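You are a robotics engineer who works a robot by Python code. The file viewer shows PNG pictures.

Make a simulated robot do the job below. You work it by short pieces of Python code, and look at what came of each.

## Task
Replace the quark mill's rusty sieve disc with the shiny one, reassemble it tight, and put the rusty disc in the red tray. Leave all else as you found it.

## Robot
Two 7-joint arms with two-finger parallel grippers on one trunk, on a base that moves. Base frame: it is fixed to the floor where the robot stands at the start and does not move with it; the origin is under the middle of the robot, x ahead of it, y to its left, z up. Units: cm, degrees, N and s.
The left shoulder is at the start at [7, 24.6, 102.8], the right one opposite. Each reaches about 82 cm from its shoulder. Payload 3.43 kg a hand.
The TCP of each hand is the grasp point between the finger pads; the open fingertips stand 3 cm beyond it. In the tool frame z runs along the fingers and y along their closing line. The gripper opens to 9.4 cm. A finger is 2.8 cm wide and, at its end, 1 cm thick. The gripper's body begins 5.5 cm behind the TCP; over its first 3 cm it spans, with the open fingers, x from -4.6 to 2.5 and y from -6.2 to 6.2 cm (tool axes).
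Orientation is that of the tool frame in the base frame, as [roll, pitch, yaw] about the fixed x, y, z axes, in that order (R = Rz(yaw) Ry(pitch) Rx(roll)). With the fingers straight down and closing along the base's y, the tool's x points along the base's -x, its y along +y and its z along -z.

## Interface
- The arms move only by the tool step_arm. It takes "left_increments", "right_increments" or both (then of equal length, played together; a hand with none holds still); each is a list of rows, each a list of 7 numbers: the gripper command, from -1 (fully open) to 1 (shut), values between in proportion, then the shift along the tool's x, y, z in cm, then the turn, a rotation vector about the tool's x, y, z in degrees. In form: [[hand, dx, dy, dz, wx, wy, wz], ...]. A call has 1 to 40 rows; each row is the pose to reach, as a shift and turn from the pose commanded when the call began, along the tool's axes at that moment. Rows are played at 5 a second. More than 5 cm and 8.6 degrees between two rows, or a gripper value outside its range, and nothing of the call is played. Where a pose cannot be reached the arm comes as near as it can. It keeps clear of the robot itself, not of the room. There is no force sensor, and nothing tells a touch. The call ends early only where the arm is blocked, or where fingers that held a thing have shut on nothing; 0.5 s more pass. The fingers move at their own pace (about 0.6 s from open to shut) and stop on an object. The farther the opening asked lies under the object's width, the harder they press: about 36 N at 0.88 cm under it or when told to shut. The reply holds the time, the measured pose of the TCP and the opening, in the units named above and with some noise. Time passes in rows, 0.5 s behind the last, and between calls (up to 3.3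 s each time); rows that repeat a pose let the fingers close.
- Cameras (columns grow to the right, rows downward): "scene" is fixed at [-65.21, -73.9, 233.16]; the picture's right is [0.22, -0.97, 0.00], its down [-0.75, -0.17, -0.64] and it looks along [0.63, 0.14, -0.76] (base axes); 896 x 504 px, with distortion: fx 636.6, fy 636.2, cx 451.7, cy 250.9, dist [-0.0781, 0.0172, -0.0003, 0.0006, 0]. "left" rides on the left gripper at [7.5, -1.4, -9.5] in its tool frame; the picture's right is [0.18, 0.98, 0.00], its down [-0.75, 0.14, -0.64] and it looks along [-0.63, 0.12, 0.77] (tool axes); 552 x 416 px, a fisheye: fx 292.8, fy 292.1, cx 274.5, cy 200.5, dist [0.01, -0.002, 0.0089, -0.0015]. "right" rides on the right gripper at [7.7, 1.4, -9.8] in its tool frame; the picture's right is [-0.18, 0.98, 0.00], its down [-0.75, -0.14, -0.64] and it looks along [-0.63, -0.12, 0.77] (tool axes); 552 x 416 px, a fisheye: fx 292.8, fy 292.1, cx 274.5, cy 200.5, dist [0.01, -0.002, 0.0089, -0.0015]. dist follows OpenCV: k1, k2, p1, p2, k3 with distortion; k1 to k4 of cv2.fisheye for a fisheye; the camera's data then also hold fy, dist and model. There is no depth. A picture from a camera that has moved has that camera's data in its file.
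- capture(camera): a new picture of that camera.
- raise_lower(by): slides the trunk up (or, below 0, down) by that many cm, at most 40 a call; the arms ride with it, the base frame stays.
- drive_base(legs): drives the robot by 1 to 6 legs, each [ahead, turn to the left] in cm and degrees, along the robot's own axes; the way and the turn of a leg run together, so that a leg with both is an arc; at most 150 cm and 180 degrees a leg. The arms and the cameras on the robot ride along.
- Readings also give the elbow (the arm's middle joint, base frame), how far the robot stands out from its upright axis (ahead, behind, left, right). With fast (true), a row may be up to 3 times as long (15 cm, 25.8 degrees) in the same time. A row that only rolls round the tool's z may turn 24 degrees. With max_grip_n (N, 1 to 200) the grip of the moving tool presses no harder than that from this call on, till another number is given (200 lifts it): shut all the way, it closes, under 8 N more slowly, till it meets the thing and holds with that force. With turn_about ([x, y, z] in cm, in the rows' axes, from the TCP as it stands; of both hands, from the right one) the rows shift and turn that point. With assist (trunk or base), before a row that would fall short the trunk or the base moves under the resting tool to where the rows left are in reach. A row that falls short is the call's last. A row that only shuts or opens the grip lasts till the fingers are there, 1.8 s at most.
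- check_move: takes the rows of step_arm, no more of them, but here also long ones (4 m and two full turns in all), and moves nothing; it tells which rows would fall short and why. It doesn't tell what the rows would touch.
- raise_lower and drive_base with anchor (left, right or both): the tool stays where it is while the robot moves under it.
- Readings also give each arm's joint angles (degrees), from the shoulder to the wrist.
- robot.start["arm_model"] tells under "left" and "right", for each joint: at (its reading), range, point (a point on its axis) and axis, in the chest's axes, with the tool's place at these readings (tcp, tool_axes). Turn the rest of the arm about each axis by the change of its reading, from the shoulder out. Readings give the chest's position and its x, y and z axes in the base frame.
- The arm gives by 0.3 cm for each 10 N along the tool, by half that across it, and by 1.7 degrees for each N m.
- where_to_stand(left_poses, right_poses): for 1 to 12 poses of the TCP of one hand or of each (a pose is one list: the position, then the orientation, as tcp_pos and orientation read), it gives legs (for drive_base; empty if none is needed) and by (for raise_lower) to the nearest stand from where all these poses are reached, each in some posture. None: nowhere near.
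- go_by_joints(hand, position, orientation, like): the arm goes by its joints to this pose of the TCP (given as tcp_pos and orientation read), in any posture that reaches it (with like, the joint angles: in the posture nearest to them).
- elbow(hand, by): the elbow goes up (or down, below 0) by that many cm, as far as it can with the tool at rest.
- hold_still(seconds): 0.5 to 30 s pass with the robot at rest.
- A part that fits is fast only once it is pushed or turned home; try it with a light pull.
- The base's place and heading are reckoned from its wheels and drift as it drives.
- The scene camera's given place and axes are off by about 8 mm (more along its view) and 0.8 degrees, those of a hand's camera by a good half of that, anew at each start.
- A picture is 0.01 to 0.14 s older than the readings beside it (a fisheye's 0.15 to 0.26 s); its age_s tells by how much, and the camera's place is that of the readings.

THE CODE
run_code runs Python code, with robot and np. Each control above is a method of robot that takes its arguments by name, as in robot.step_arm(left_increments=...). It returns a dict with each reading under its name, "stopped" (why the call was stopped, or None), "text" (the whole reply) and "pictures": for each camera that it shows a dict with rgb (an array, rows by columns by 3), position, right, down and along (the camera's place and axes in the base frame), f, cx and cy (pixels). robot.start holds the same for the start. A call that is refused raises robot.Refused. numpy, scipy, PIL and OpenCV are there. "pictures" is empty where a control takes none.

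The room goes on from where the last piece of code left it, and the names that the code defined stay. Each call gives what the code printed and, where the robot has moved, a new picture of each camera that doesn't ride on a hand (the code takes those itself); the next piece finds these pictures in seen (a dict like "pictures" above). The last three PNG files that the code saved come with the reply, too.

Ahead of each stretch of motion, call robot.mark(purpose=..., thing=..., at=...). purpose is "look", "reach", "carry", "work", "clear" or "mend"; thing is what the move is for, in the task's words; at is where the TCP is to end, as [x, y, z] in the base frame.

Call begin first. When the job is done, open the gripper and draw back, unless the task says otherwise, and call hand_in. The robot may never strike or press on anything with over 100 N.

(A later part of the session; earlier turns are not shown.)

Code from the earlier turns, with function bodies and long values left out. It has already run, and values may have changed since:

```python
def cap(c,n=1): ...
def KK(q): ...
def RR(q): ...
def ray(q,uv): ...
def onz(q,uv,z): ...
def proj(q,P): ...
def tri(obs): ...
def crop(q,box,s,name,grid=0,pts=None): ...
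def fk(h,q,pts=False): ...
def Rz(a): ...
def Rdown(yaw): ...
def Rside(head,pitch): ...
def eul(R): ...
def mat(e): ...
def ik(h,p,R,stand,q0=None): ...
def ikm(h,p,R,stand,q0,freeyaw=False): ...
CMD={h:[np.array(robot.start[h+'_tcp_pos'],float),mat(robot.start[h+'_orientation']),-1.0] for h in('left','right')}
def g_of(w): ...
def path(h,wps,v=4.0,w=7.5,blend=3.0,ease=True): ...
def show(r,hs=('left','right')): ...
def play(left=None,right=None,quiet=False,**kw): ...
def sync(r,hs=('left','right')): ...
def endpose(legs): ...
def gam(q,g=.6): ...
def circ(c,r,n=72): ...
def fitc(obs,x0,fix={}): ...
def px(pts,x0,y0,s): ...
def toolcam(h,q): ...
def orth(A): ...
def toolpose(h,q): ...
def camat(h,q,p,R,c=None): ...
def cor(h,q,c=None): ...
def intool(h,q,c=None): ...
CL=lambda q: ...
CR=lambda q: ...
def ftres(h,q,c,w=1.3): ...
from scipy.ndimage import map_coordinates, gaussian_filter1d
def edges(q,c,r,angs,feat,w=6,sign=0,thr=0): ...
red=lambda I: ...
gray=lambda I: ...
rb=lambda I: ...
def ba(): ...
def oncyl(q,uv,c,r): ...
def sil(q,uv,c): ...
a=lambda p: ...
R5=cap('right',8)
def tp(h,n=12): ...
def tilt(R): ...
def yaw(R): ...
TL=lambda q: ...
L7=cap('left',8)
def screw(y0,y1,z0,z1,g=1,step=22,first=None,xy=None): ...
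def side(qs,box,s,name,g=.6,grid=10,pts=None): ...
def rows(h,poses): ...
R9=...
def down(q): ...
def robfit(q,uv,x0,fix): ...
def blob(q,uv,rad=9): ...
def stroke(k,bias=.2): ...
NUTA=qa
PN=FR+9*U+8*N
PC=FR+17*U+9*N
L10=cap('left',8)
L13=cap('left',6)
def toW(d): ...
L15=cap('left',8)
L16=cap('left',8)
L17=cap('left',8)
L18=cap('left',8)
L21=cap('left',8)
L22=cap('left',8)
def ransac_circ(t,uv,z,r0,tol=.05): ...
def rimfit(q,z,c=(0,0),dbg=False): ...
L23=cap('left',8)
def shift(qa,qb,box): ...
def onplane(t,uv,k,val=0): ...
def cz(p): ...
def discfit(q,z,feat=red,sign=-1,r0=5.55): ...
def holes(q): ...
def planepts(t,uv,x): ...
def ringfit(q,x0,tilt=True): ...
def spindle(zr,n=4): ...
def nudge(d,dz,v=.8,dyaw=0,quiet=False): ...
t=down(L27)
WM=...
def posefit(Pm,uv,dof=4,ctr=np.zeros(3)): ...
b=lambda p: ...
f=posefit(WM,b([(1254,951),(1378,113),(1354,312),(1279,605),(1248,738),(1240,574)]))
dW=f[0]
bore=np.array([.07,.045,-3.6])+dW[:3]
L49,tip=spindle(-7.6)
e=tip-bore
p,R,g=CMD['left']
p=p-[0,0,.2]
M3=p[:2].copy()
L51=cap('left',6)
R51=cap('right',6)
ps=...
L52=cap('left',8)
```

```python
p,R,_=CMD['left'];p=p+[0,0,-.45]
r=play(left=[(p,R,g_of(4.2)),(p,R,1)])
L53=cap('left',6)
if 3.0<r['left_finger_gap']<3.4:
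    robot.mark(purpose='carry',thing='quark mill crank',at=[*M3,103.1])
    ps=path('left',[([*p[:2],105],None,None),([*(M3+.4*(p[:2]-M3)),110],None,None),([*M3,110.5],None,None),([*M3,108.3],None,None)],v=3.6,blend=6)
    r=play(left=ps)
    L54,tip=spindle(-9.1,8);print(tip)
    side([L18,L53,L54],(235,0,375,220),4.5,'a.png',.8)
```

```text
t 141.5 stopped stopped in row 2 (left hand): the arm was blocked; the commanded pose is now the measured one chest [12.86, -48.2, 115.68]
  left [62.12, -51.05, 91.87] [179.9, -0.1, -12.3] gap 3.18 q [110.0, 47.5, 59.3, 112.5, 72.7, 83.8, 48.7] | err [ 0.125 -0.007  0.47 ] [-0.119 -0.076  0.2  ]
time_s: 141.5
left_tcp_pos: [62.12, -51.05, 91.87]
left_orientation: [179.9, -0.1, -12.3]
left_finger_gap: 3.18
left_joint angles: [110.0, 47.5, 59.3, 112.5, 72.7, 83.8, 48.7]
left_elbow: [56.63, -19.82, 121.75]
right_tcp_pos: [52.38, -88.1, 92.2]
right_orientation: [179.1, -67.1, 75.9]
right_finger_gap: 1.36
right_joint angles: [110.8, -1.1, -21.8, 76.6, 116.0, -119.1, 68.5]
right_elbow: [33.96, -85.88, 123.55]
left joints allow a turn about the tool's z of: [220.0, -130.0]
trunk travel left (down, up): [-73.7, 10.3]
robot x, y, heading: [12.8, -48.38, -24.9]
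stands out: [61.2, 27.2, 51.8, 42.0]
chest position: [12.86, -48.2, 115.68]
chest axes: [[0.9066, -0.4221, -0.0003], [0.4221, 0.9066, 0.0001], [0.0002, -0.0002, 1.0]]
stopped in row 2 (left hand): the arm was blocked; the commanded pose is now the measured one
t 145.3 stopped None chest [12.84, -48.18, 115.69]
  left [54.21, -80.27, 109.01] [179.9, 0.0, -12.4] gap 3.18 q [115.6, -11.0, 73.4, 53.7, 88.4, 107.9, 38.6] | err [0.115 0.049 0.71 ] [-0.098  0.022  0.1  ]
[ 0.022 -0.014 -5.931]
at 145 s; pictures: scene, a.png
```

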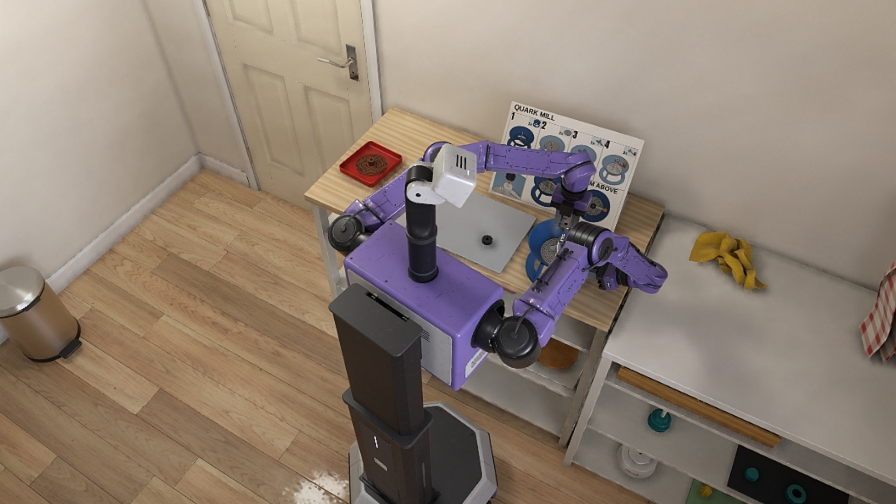

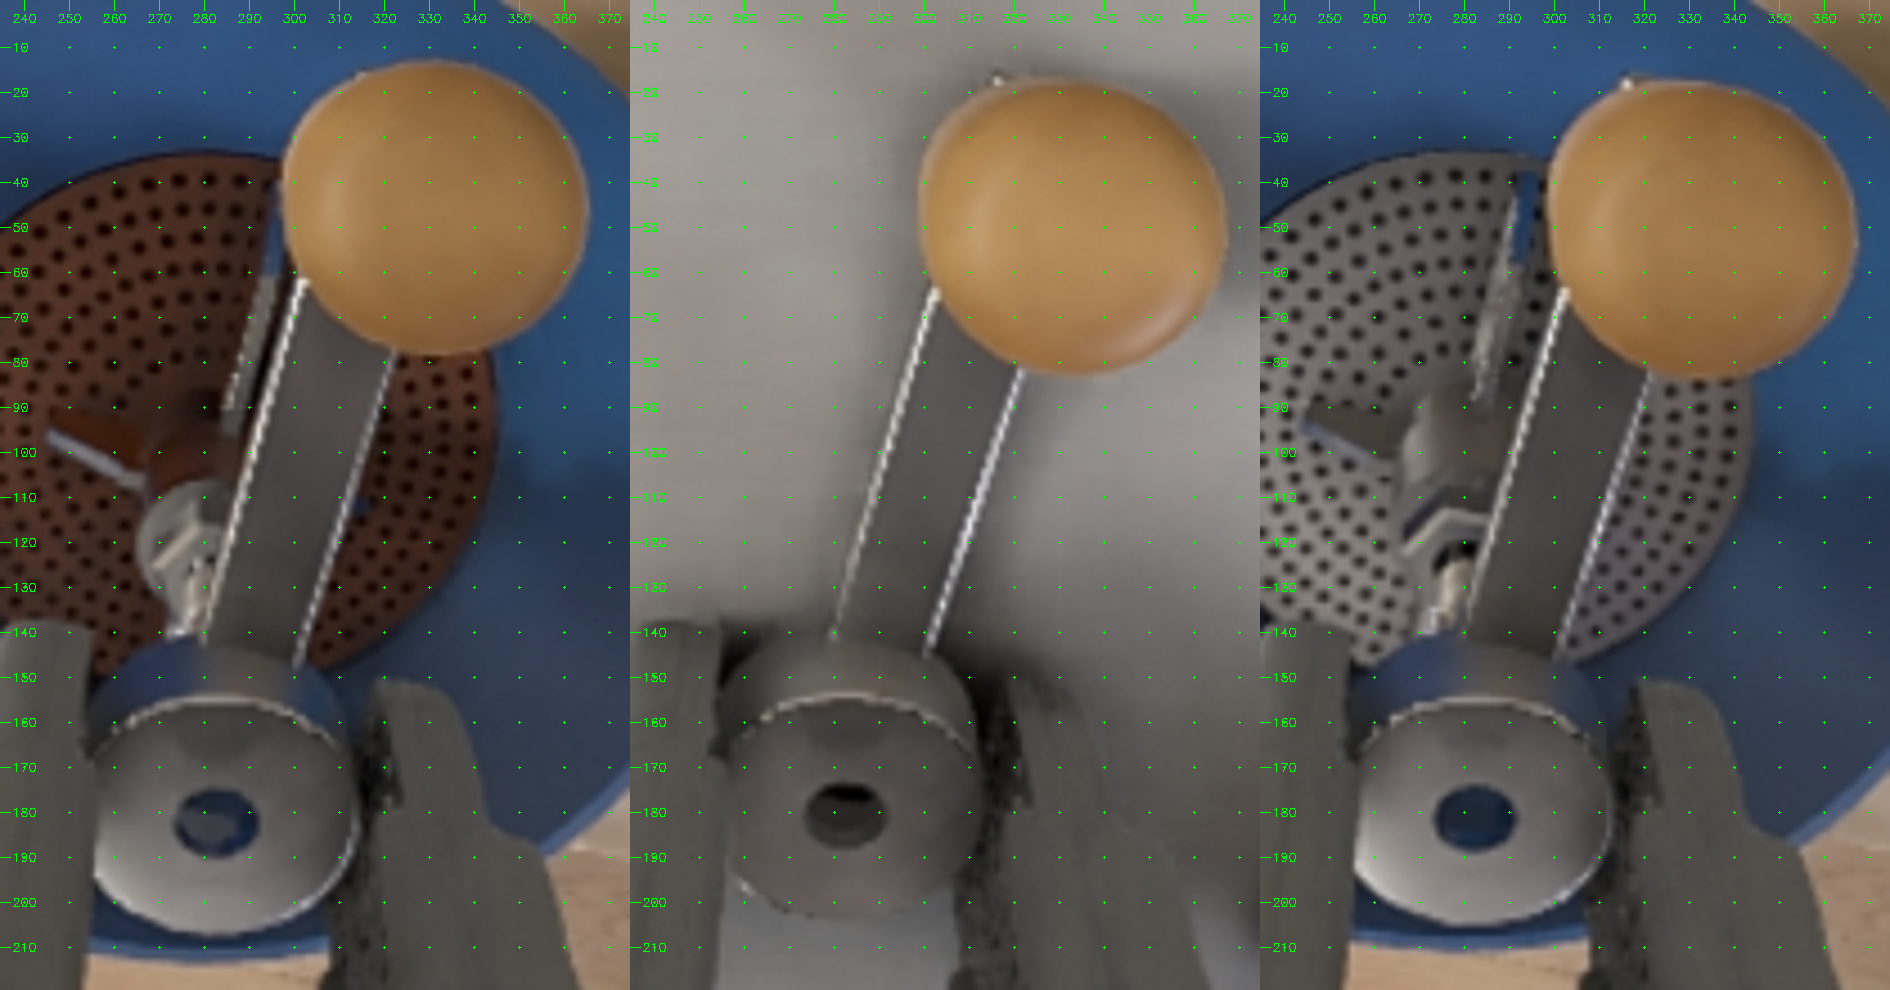

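```python
CMD['left'][0]=CMD['left'][0]+[0,0,.65]
def linefit(q,p0,p1,z,kind='peak',w=3):
    I=gray(q['rgb'].astype(float));P=[]
    for s in np.linspace(0,1,30):
        u=np.array(p0)*(1-s)+np.array(p1)*s;xs=np.arange(-w,w+.01,.1);v=gaussian_filter1d(map_coordinates(I,[u[1]+0*xs,u[0]+xs],order=1),5,order=0 if kind=='peak' else 1)
        P.append([u[0]+xs[np.abs(v).argmax()],u[1]])
    Q=onz(t,P,z);k=np.polyfit(Q[:,0],Q[:,1],1);return np.degrees(np.arctan(k[0])),k[1]
print('arm edges',linefit(L54,(301.7,66),(281,135),-2.4),linefit(L54,(320.5,84),(302.5,140),-2.4))
print('L18',linefit(L18,(301.3,64),(280.5,138),-2.4),linefit(L18,(321.5,80),(301.8,143),-2.4))
# wiper in L51 and now
c=lambda p:px(np.array(p)-[700,0],215,40,5)
f=posefit(WM,c([(1043,803),(1150,96),(1134,267),(1066,515),(1040,626),(1036,487)]));print(f, np.degrees(np.arctan2(WM[0,1]-WM[1,1],WM[0,0]-WM[1,0])))
print('hex edge',onz(t,c([(1012,716),(1118,732)]),-.15))
print('blade now',onz(t,[(294.3,38)],tip[2]-3.94-3.1),tip)
print('bore',onz(t,(282.5,181.5),-1.58),'knob',onz(t,(333,50.5),0.0))
```

```text
arm edges (np.float64(-3.5631047687215056), np.float64(-0.5969161258910958)) (np.float64(-3.2317424496421454), np.float64(0.48806593398705905))
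L18 (np.float64(-2.9768788097886585), np.float64(-0.5779720771745254)) (np.float64(-2.129938029392322), np.float64(0.5358825640749433))
(array([-0.104, -0.032, -0.363, -0.649]), array([-0.2,  0.4,  0.1,  0.4, -0.3,  0. , -0.3, -0.6,  0.4,  0.2,  0.3, -0.5])) -0.8188727491989672
hex edge [[-0.848 -0.419 -0.15 ]
 [-0.856  0.529 -0.15 ]]
blade now [ -5.356   0.028 -12.971] [ 0.022 -0.014 -5.931]
bore [ 0.054  0.031 -1.58 ] knob [-6.849  0.375  0.   ]
at 145 s; pictures: none, as the robot has not moved
```

```python
bore=np.array([.04,.03,-1.85]);e=tip-bore
r=nudge(e[:2]*.7,e[2]+.55,v=1.3,dyaw=2.3)
L55,tip=spindle(-6.4,6);print('tip-bore',tip-bore)
side([L55],(235,100,335,220),8,'a.png',.7,pts=[proj(t,circ(tip,.3,16))])
```

```text
t 146.6 stopped None chest [12.84, -48.19, 115.69]
  left [54.41, -80.2, 105.05] [-179.9, 0.3, -10.1] gap 3.18 q [111.8, -10.1, 72.7, 56.3, 87.4, 103.5, 44.2] | err [ 0.296  0.091 -0.369] [0.151 0.278 0.1  ]
tip-bore [ 0.089 -0.02  -0.307]
at 147 s; pictures: scene, a.png
```

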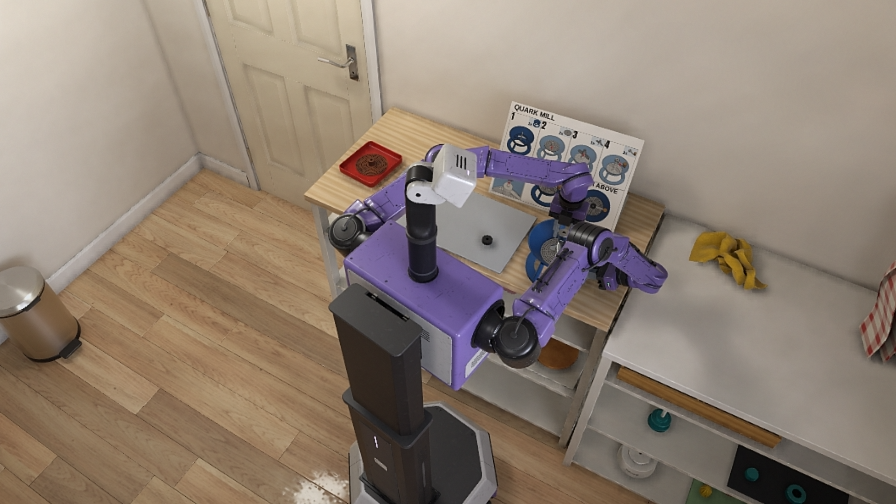

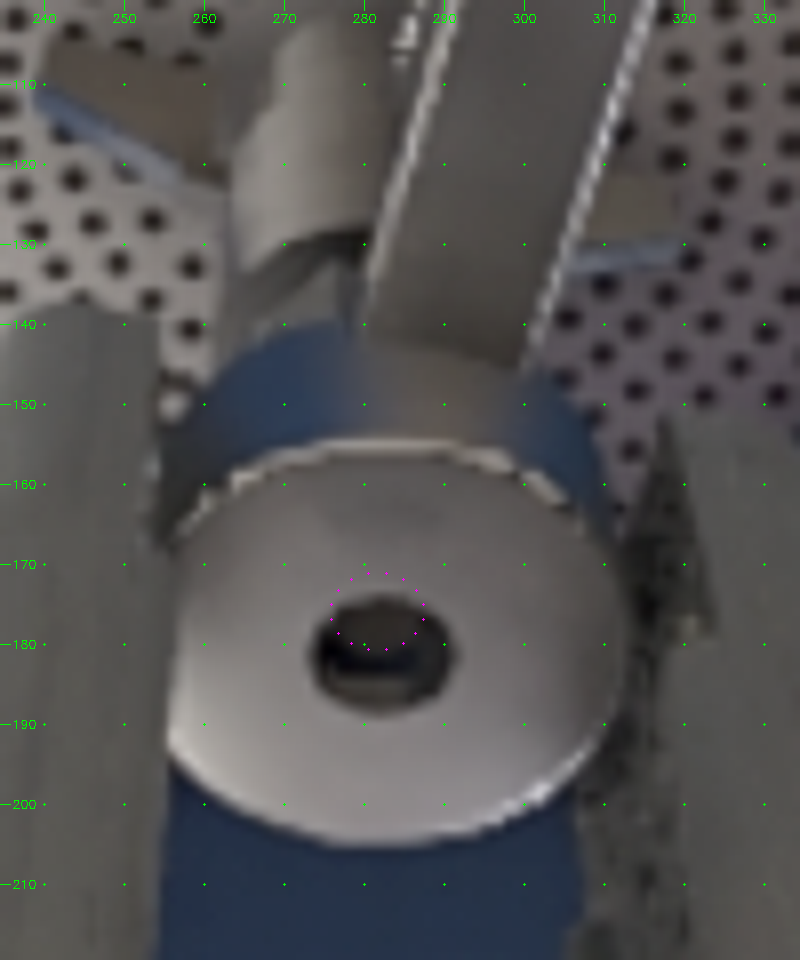

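```python
p,R,g=CMD['left'];xy=p[:2]+toW(np.array([.06,-.01]))
r=play(left=[(np.r_[xy,p[2]-d],R,g) for d in(.15,.45,.8,1.1,1.35)])
L56,tip=spindle(-4.8,6);print('tip',tip)
side([L56],(235,100,335,220),8,'a.png',.7,pts=[proj(t,circ(tip,.3,16))])
```

```text
t 148.1 stopped None chest [12.84, -48.19, 115.69]
  left [54.3, -80.32, 103.88] [-179.9, 0.2, -10.1] gap 3.18 q [110.5, -10.0, 72.5, 57.1, 87.0, 101.9, 45.6] | err [ 0.244 -0.049 -0.189] [0.134 0.179 0.1  ]
tip [ 0.155 -0.004 -0.696]
at 148 s; pictures: scene, a.png
```

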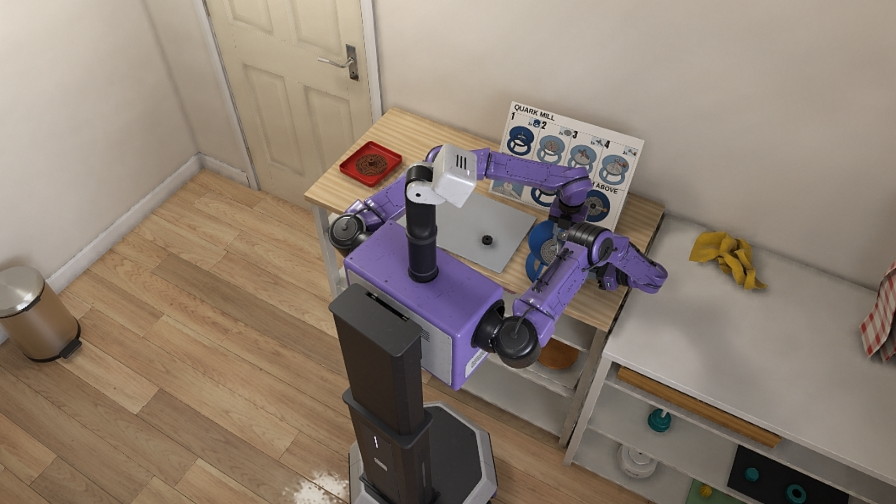

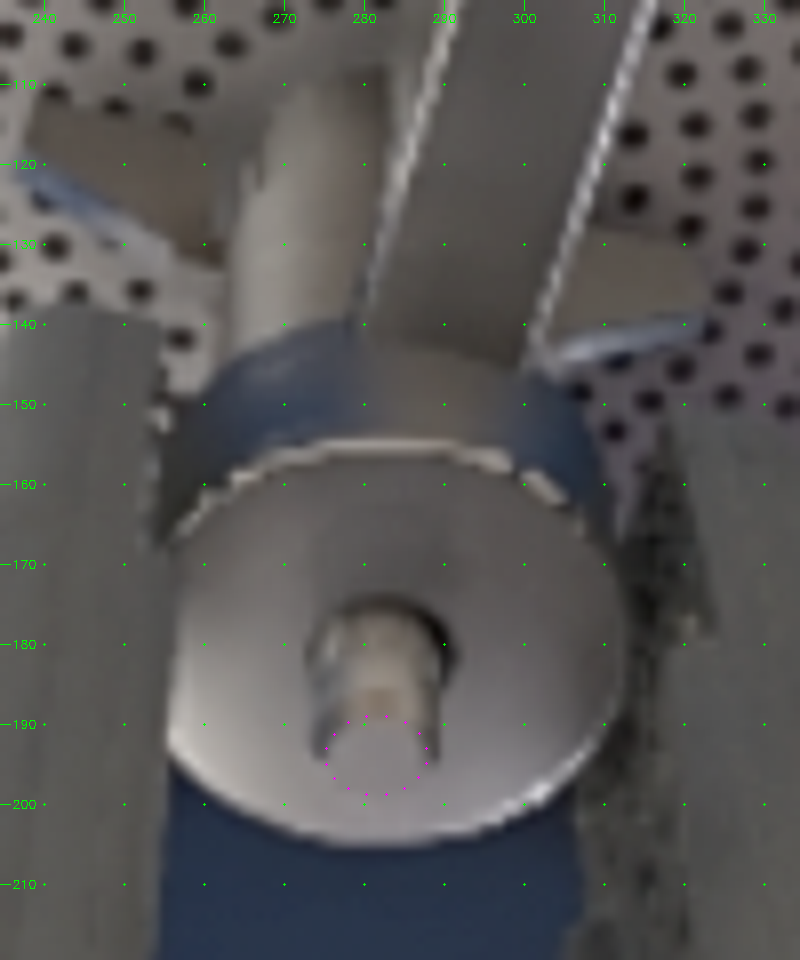

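```python
robot.mark(purpose='work',thing='quark mill crank: seat it on the hex',at=(CMD['left'][0]-[0,0,.9]).tolist())
r=nudge([.04,-.02],-.9,v=.5)
L57,tip=spindle(-3.9,6);print('tip',tip)
side([L16,L57],(235,100,335,220),8,'a.png',.7,pts=[None,proj(t,circ(tip,.3,16))])
```

```text
t 149.2 stopped None chest [12.77, -48.18, 115.76]
  left [54.31, -80.35, 103.19] [180.0, 0.1, -10.4] gap 3.18 q [109.9, -9.8, 72.4, 57.7, 86.7, 101.0, 46.3] | err [ 0.289 -0.106  0.021] [ 0.018  0.098 -0.2  ]
tip [0.171 0.011 0.034]
at 149 s; pictures: scene, a.png
```

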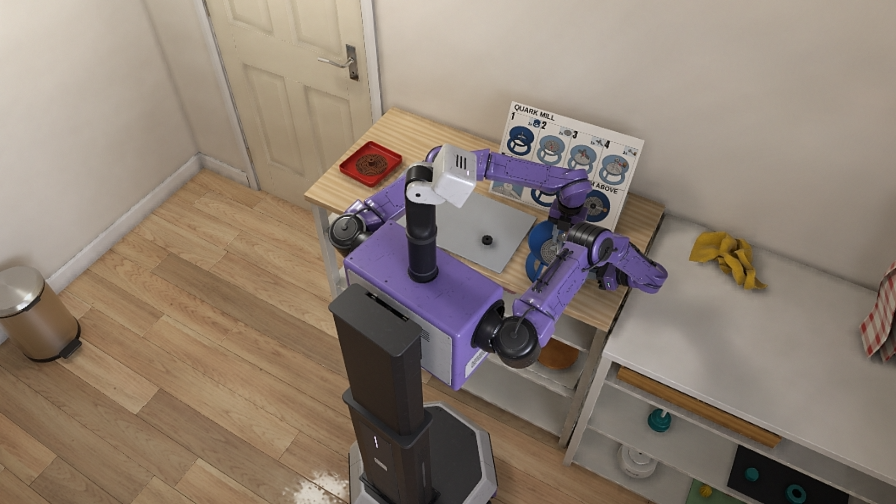

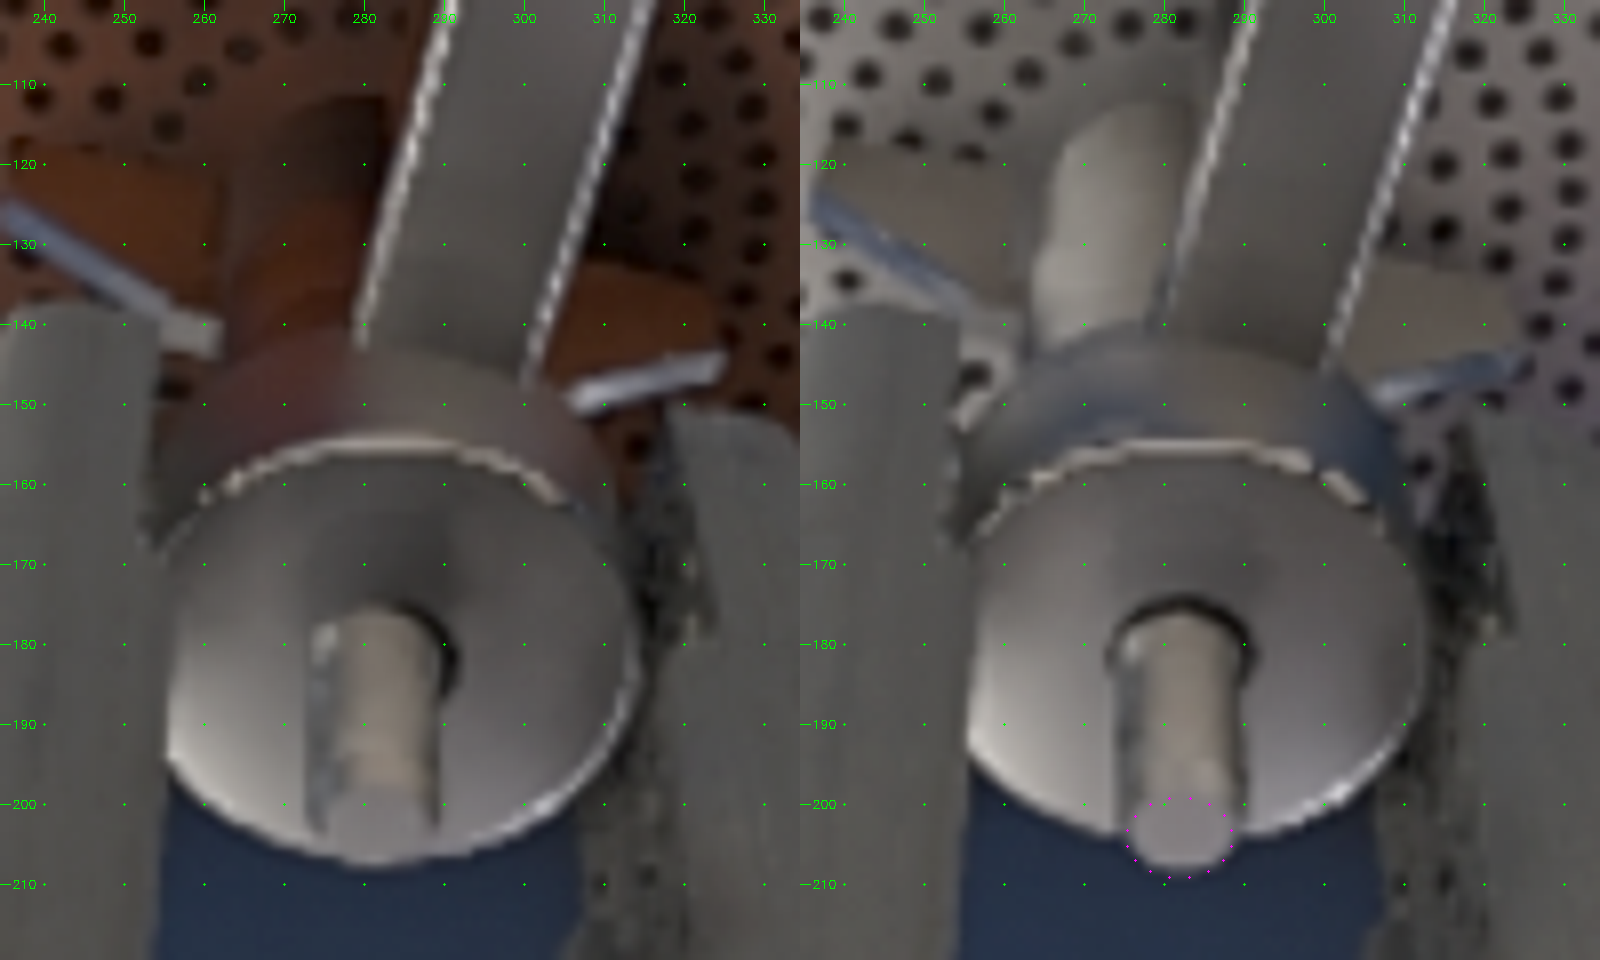

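```python
p,R,g=CMD['left'];M3=p[:2].copy();print(p)
robot.mark(purpose='clear',thing='quark mill crank',at=p.tolist())
r=play(left=[(p+[0,0,.1],R,g_of(4.6))],quiet=True)
L58=cap('left',6);print(rimfit(L58,-3.9))
PN2=PN+[-.15,0]
robot.mark(purpose='reach',thing='quark mill nut',at=[*PN2,91.8])
ps=path('left',[([*M3,110.5],None,None),([*(M3+.5*(PN2-M3)),109.5],Rdown(185),None),([*PN2,105],Rdown(196),None),([*PN2,91.8],Rdown(200),None)],v=3.6,blend=4.5)
r=play(left=ps);L59=cap('left',8)
side([L13,L59],(215,100,355,230),6,'a.png');side([L15,L58],(215,0,375,230),5,'b.png',.7)
```

```text
[ 54.021 -80.244 103.169]
(array([ 0.187, -0.019, -3.676,  9.4  ]), 0.012, 84)
t 153.3 stopped None chest [12.8, -48.19, 115.76]
  left [58.8, -58.51, 91.77] [-179.7, 0.1, 20.0] gap 4.62 q [105.9, 33.8, 64.4, 107.0, 74.3, 83.9, 89.4] | err [ 0.206 -0.139 -0.03 ] [ 0.248  0.197 -0.   ]
at 153 s; pictures: scene, a.png, b.png
```

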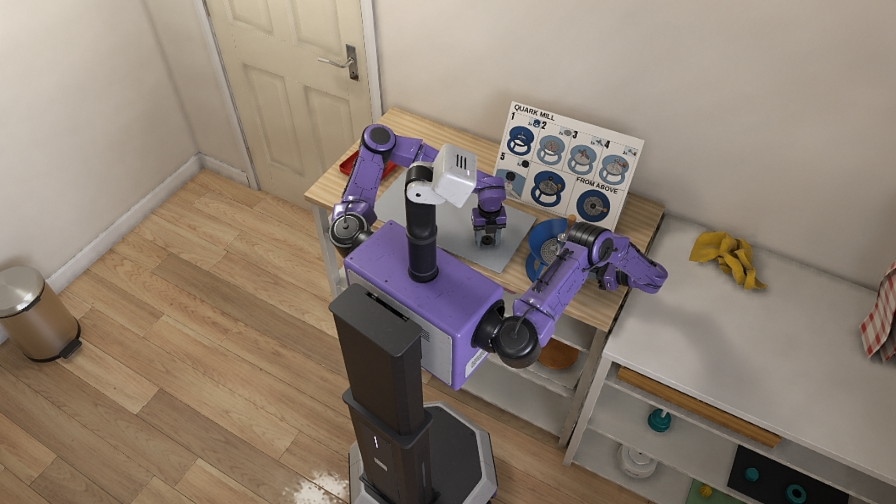

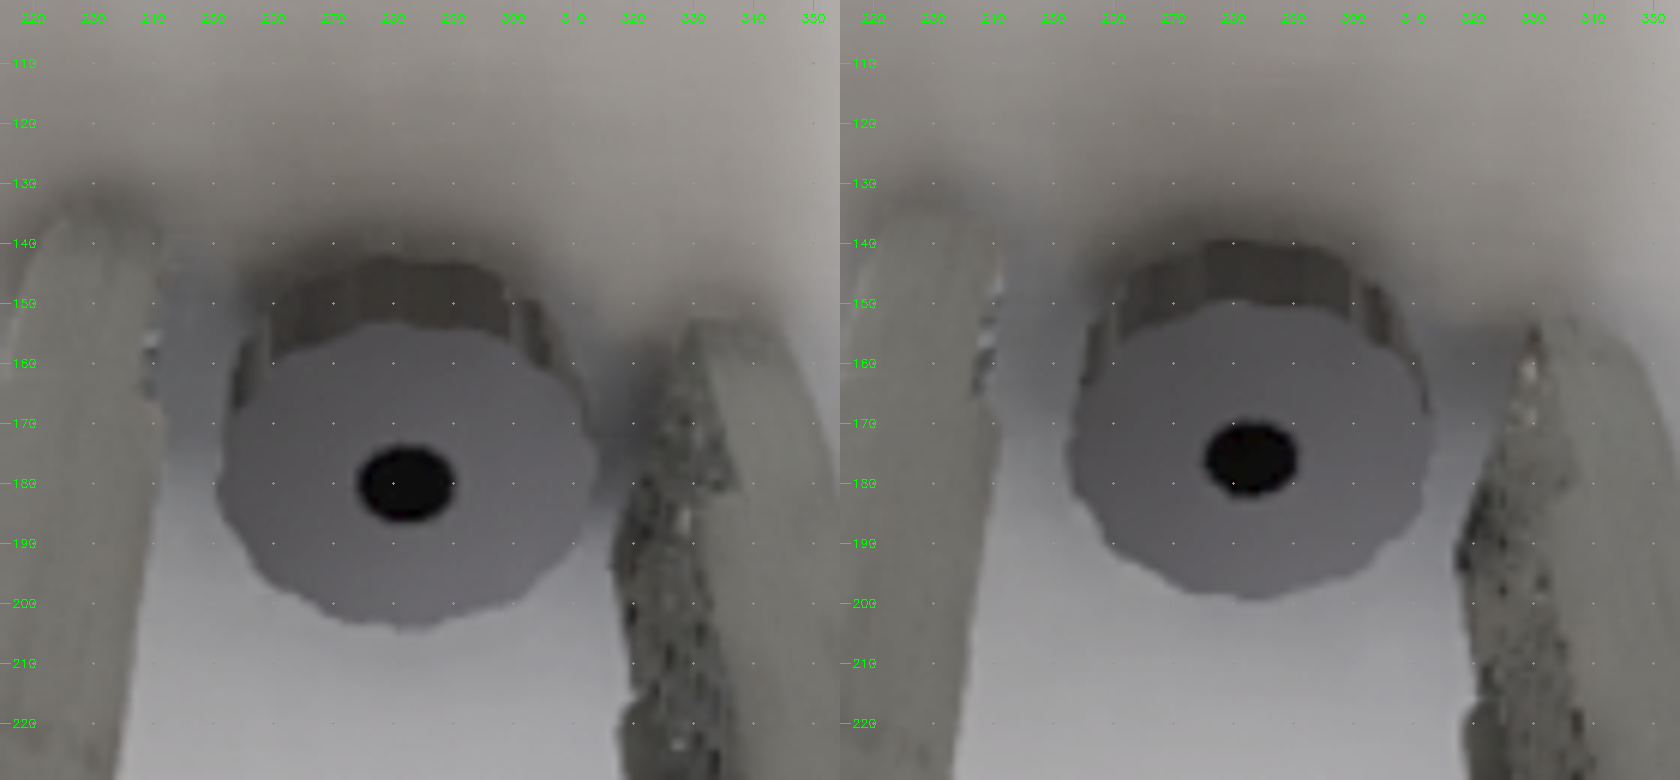

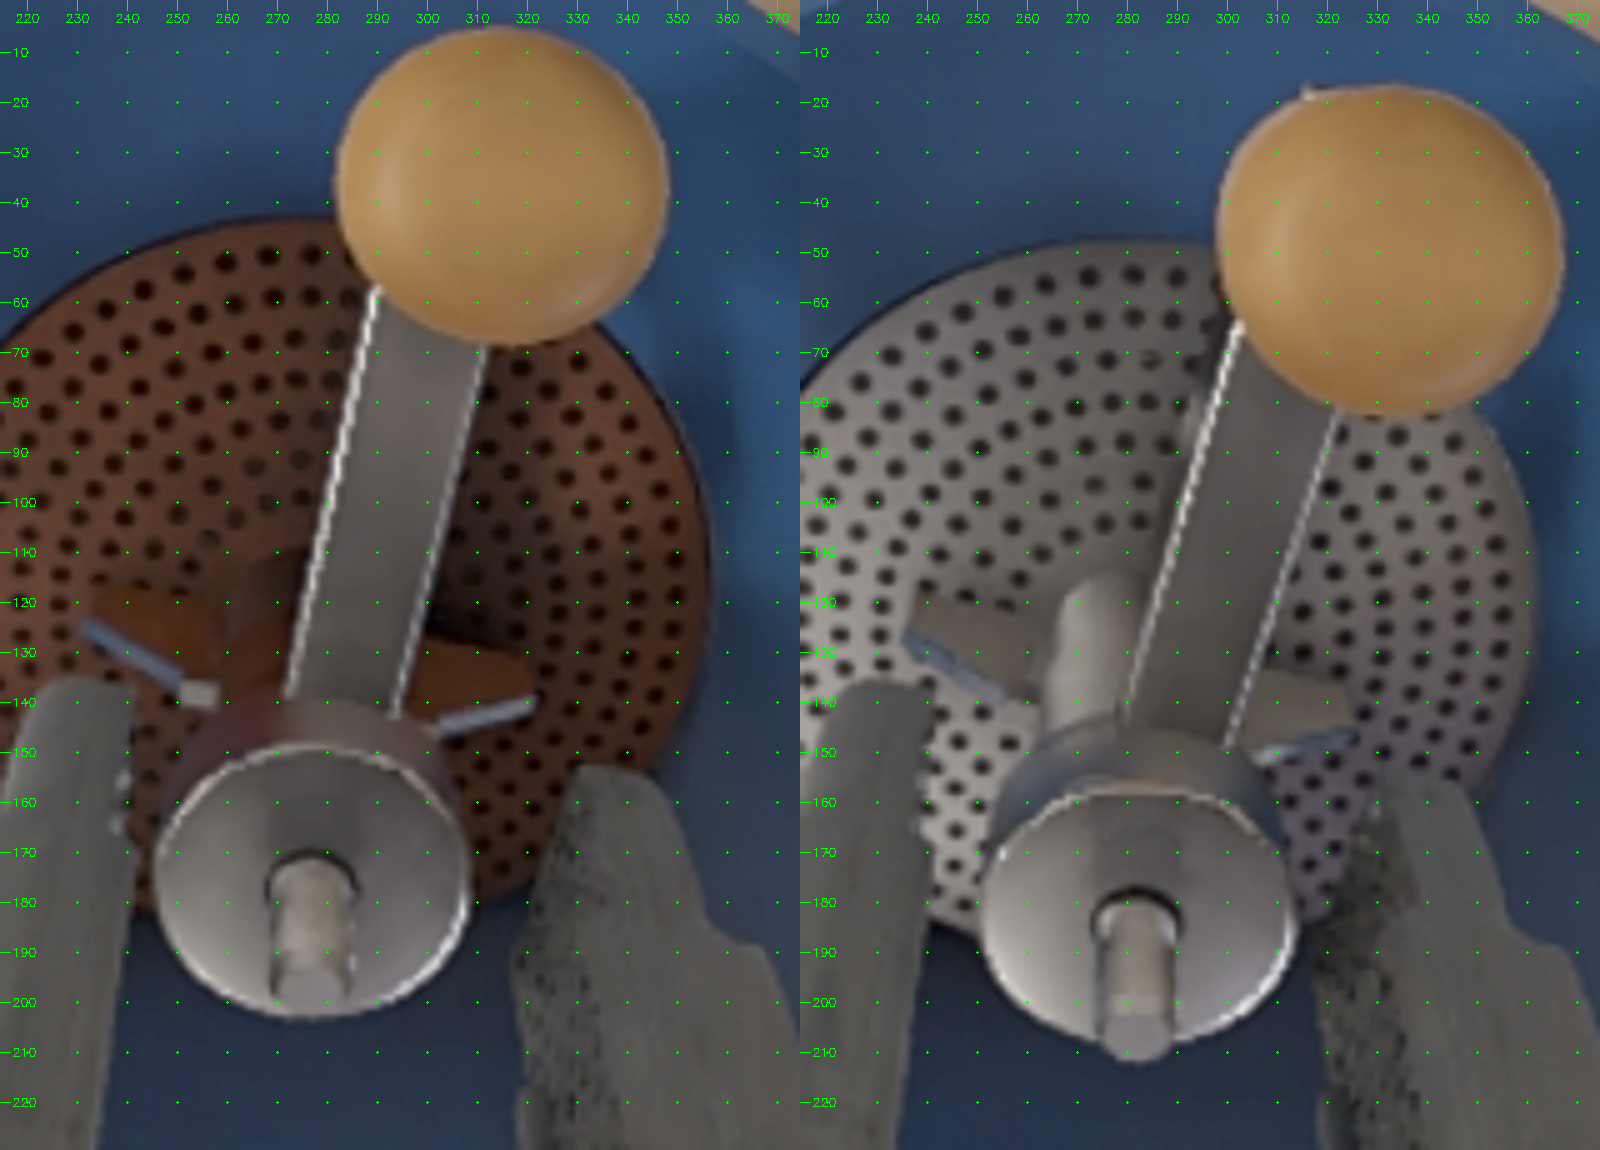

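```python
p,R,_=CMD['left'];p=p+[0,0,-.22]
r=play(left=[(p,R,g_of(4.2)),(p,R,g_of(3.7)),(p,R,1)])
if r['stopped']: sync(r,['left']);CMD['left'][1]=R
L60=cap('left',6)
if 2.9<r['left_finger_gap']<3.3:
    M4=np.array([54.05,-80.27])
    robot.mark(purpose='carry',thing='quark mill nut',at=[*M4,105.4])
    ps=path('left',[([*p[:2],106],Rdown(225),None),([*(M4+.4*(p[:2]-M4)),110],Rdown(262),None),([*M4,110],Rdown(284),None),([*M4,108],Rdown(288),None)],v=3.6,blend=6)
    r=play(left=ps)
    L61,tip=spindle(-8.8,8);print(tip)
    side([L10,L60,L61],(235,100,335,220),6,'a.png',.6)
```

```text
t 154.2 stopped None chest [12.77, -48.2, 115.76]
  left [58.79, -58.5, 91.76] [-180.0, -0.1, 20.0] gap 3.07 q [105.9, 34.0, 64.4, 107.1, 74.1, 83.7, 89.7] | err [ 0.196 -0.129  0.18 ] [ 0.034 -0.094  0.   ]
t 157.8 stopped None chest [12.79, -48.19, 115.76]
  left [54.13, -80.22, 107.76] [-179.9, -0.1, 108.2] gap 3.07 q [112.7, -10.0, 76.3, 55.0, 83.6, 108.5, 160.4] | err [ 0.08  0.05 -0.24] [0.064 0.126 0.2  ]
[ 0.284  0.173 -4.615]
at 158 s; pictures: scene, a.png
```

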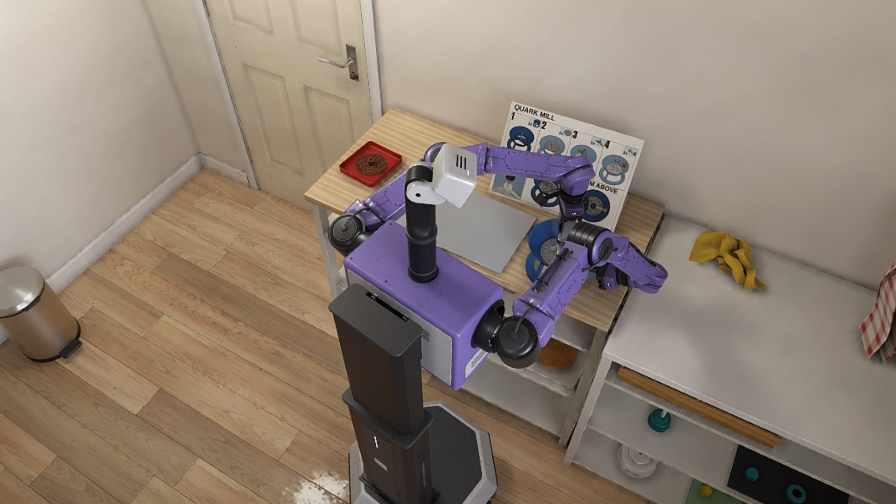

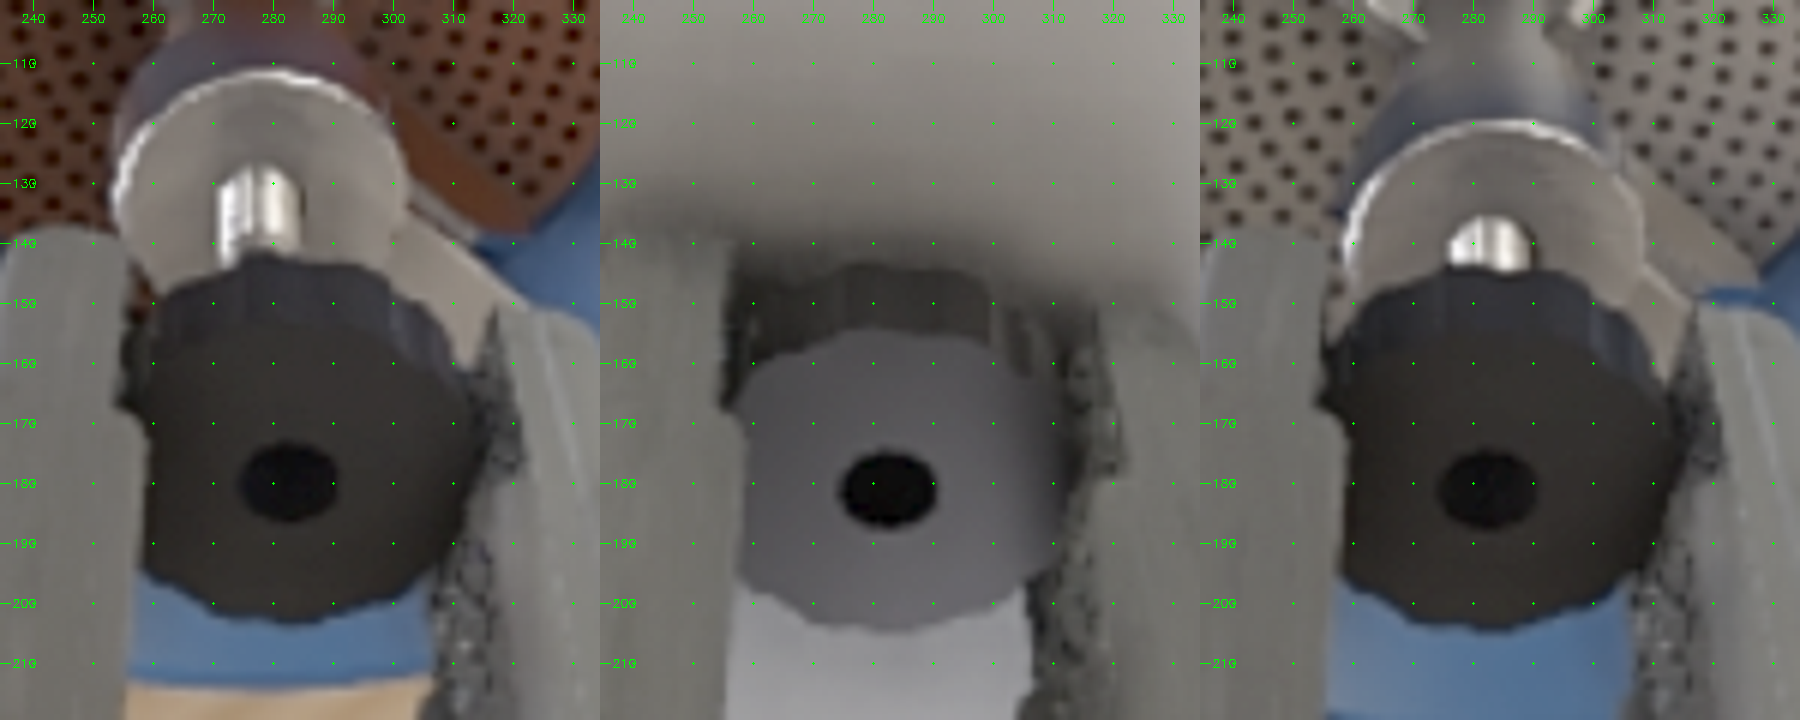

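```python
bore=np.array([.09,.02,-3.28]);e=tip-bore
r=nudge(e[:2]*.85,e[2]+.5,v=.6)
L62,tip=spindle(-7.7,6);print('tip-bore',tip-bore,CMD['left'][0])
```

```text
t 158.9 stopped None chest [12.8, -48.19, 115.76]
  left [54.3, -80.3, 107.0] [-179.9, -0.1, 108.1] gap 3.07 q [111.7, -10.1, 76.1, 54.9, 83.4, 107.6, 160.7] | err [ 0.075  0.087 -0.165] [0.064 0.126 0.1  ]
tip-bore [ 0.053 -0.021 -0.501] [ 54.225 -80.387 107.165]
at 159 s; pictures: scene
```

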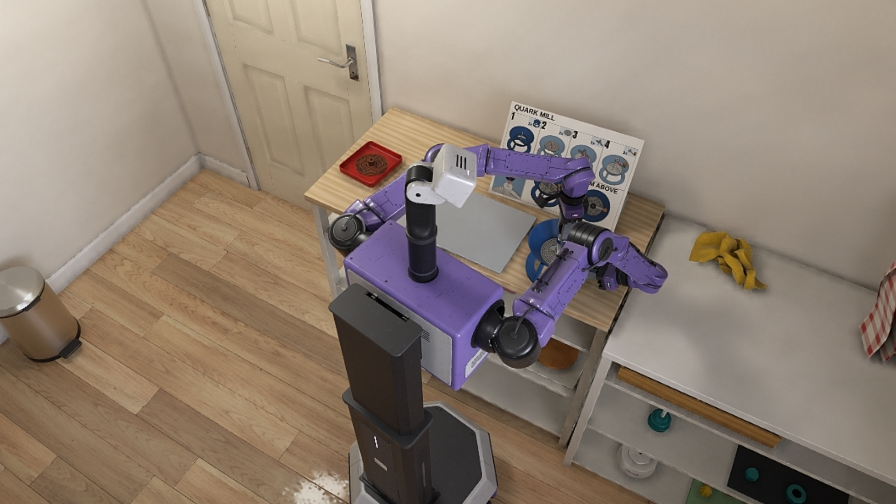

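```python
r=nudge([.03,-.01],-1.0,v=.4)
L63,tip=spindle(-6.7,6);e=tip-bore;print('tip-bore',e)
if e[2]>.33 and not r['stopped']:
    r=nudge([0,0],(tip[2]-3.94)+6.05-.12,v=.5)
    L64,tip=spindle(-6.1,6);print('tip-bore',tip-bore,'rim z',tip[2]-3.94,CMD['left'][0])
    side([NUTA,L63,L64],(235,100,335,220),6,'a.png',.6)
else: side([L62,L63],(235,100,335,220),6,'a.png',.6)
```

```text
t 160.2 stopped None chest [12.79, -48.2, 115.76]
  left [54.34, -80.36, 105.91] [-179.9, -0.1, 108.1] gap 3.07 q [110.7, -9.9, 75.9, 55.6, 83.1, 106.4, 161.5] | err [ 0.116  0.059 -0.255] [0.064 0.126 0.1  ]
tip-bore [ 0.003 -0.048  0.453]
t 161.3 stopped None chest [12.77, -48.17, 115.76]
  left [54.36, -80.34, 105.24] [-179.9, -0.2, 108.1] gap 3.06 q [110.0, -10.0, 75.7, 55.6, 82.9, 105.8, 162.0] | err [ 0.136  0.079 -0.088] [0.159 0.157 0.1  ]
tip-bore [-0.016  0.014  1.234] rim z -5.9857537015080275 [ 54.224 -80.419 105.328]
at 161 s; pictures: scene, a.png
```

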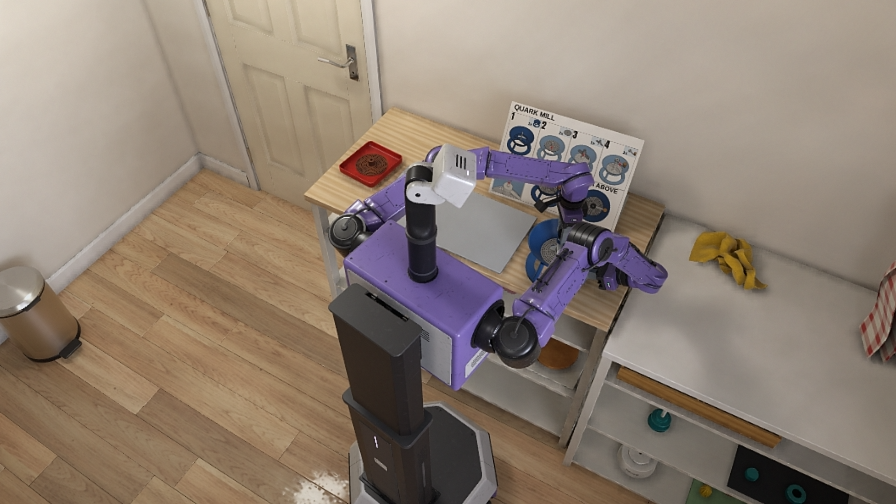

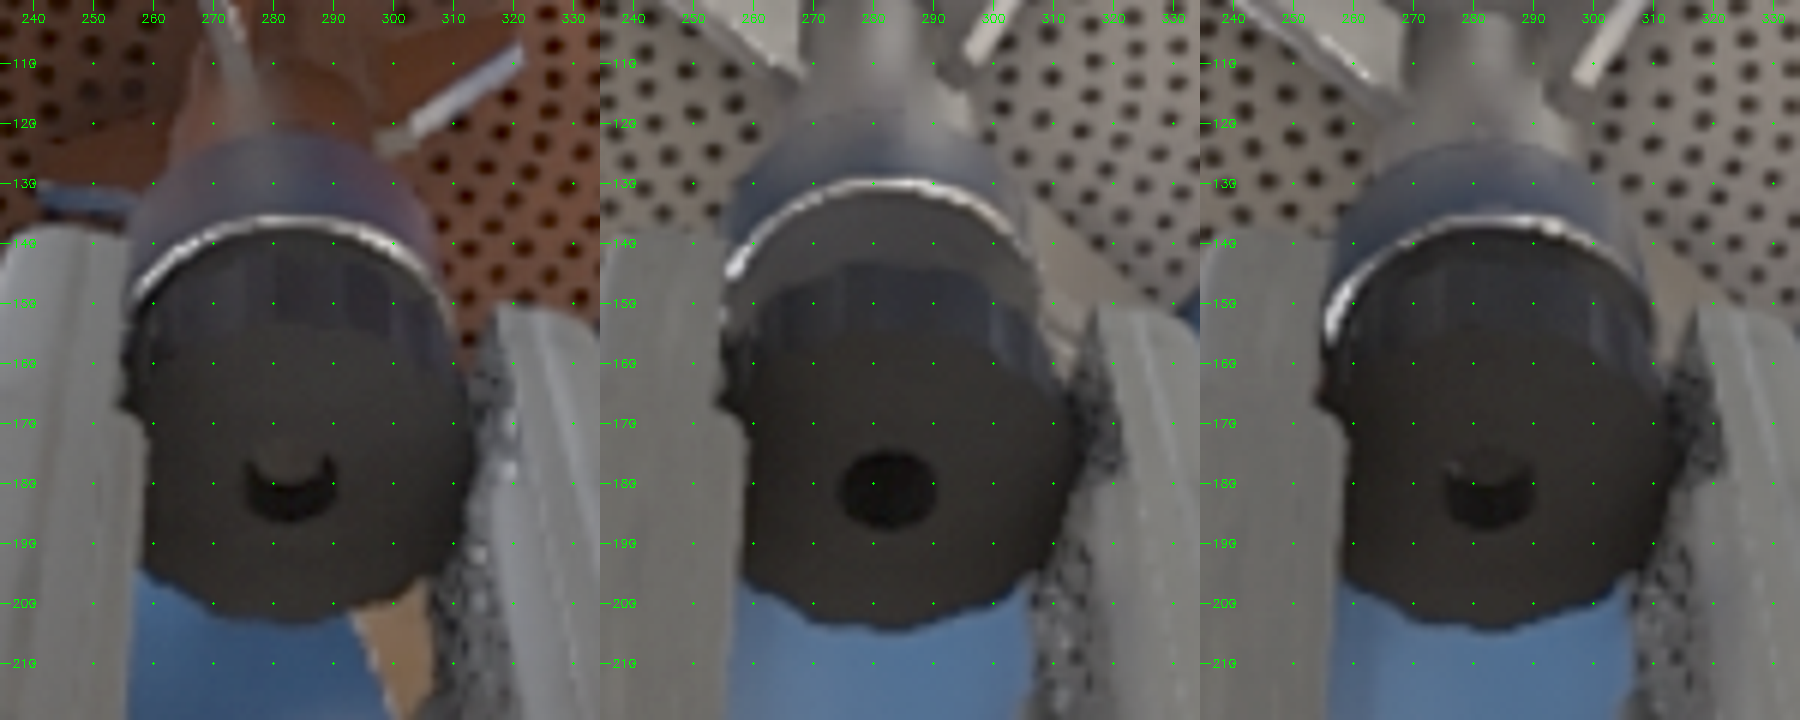

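```python
M5=CMD['left'][0][:2]+toW(np.array([.04,.0]));z=CMD['left'][0][2]
robot.mark(purpose='work',thing='quark mill nut: screw tight',at=[*M5,z-.22])
r=play(left=screw(288,-42,z-.08,z-.24,step=23.6,xy=M5))
L65=cap('left',6);print(rimfit(L65,-5.9))
side([L7,L64,L65],(235,100,335,220),6,'a.png',.6);side([L65,cap('right',3)],(0,0,552,416),1.5,'b.png',.7,0)
```

```text
t 164.8 stopped None chest [12.7, -47.97, 115.6]
  left [54.42, -80.24, 105.14] [-179.9, 0.0, 138.5] gap 3.06 q [111.6, -10.3, 72.9, 56.0, 87.0, 103.4, -166.9] | err [0.183 0.217 0.052] [-0.075  0.067  0.5  ]
(array([ 0.039,  0.005, -5.868,  9.4  ]), 0.017, 133)
at 165 s; pictures: scene, a.png, b.png
```

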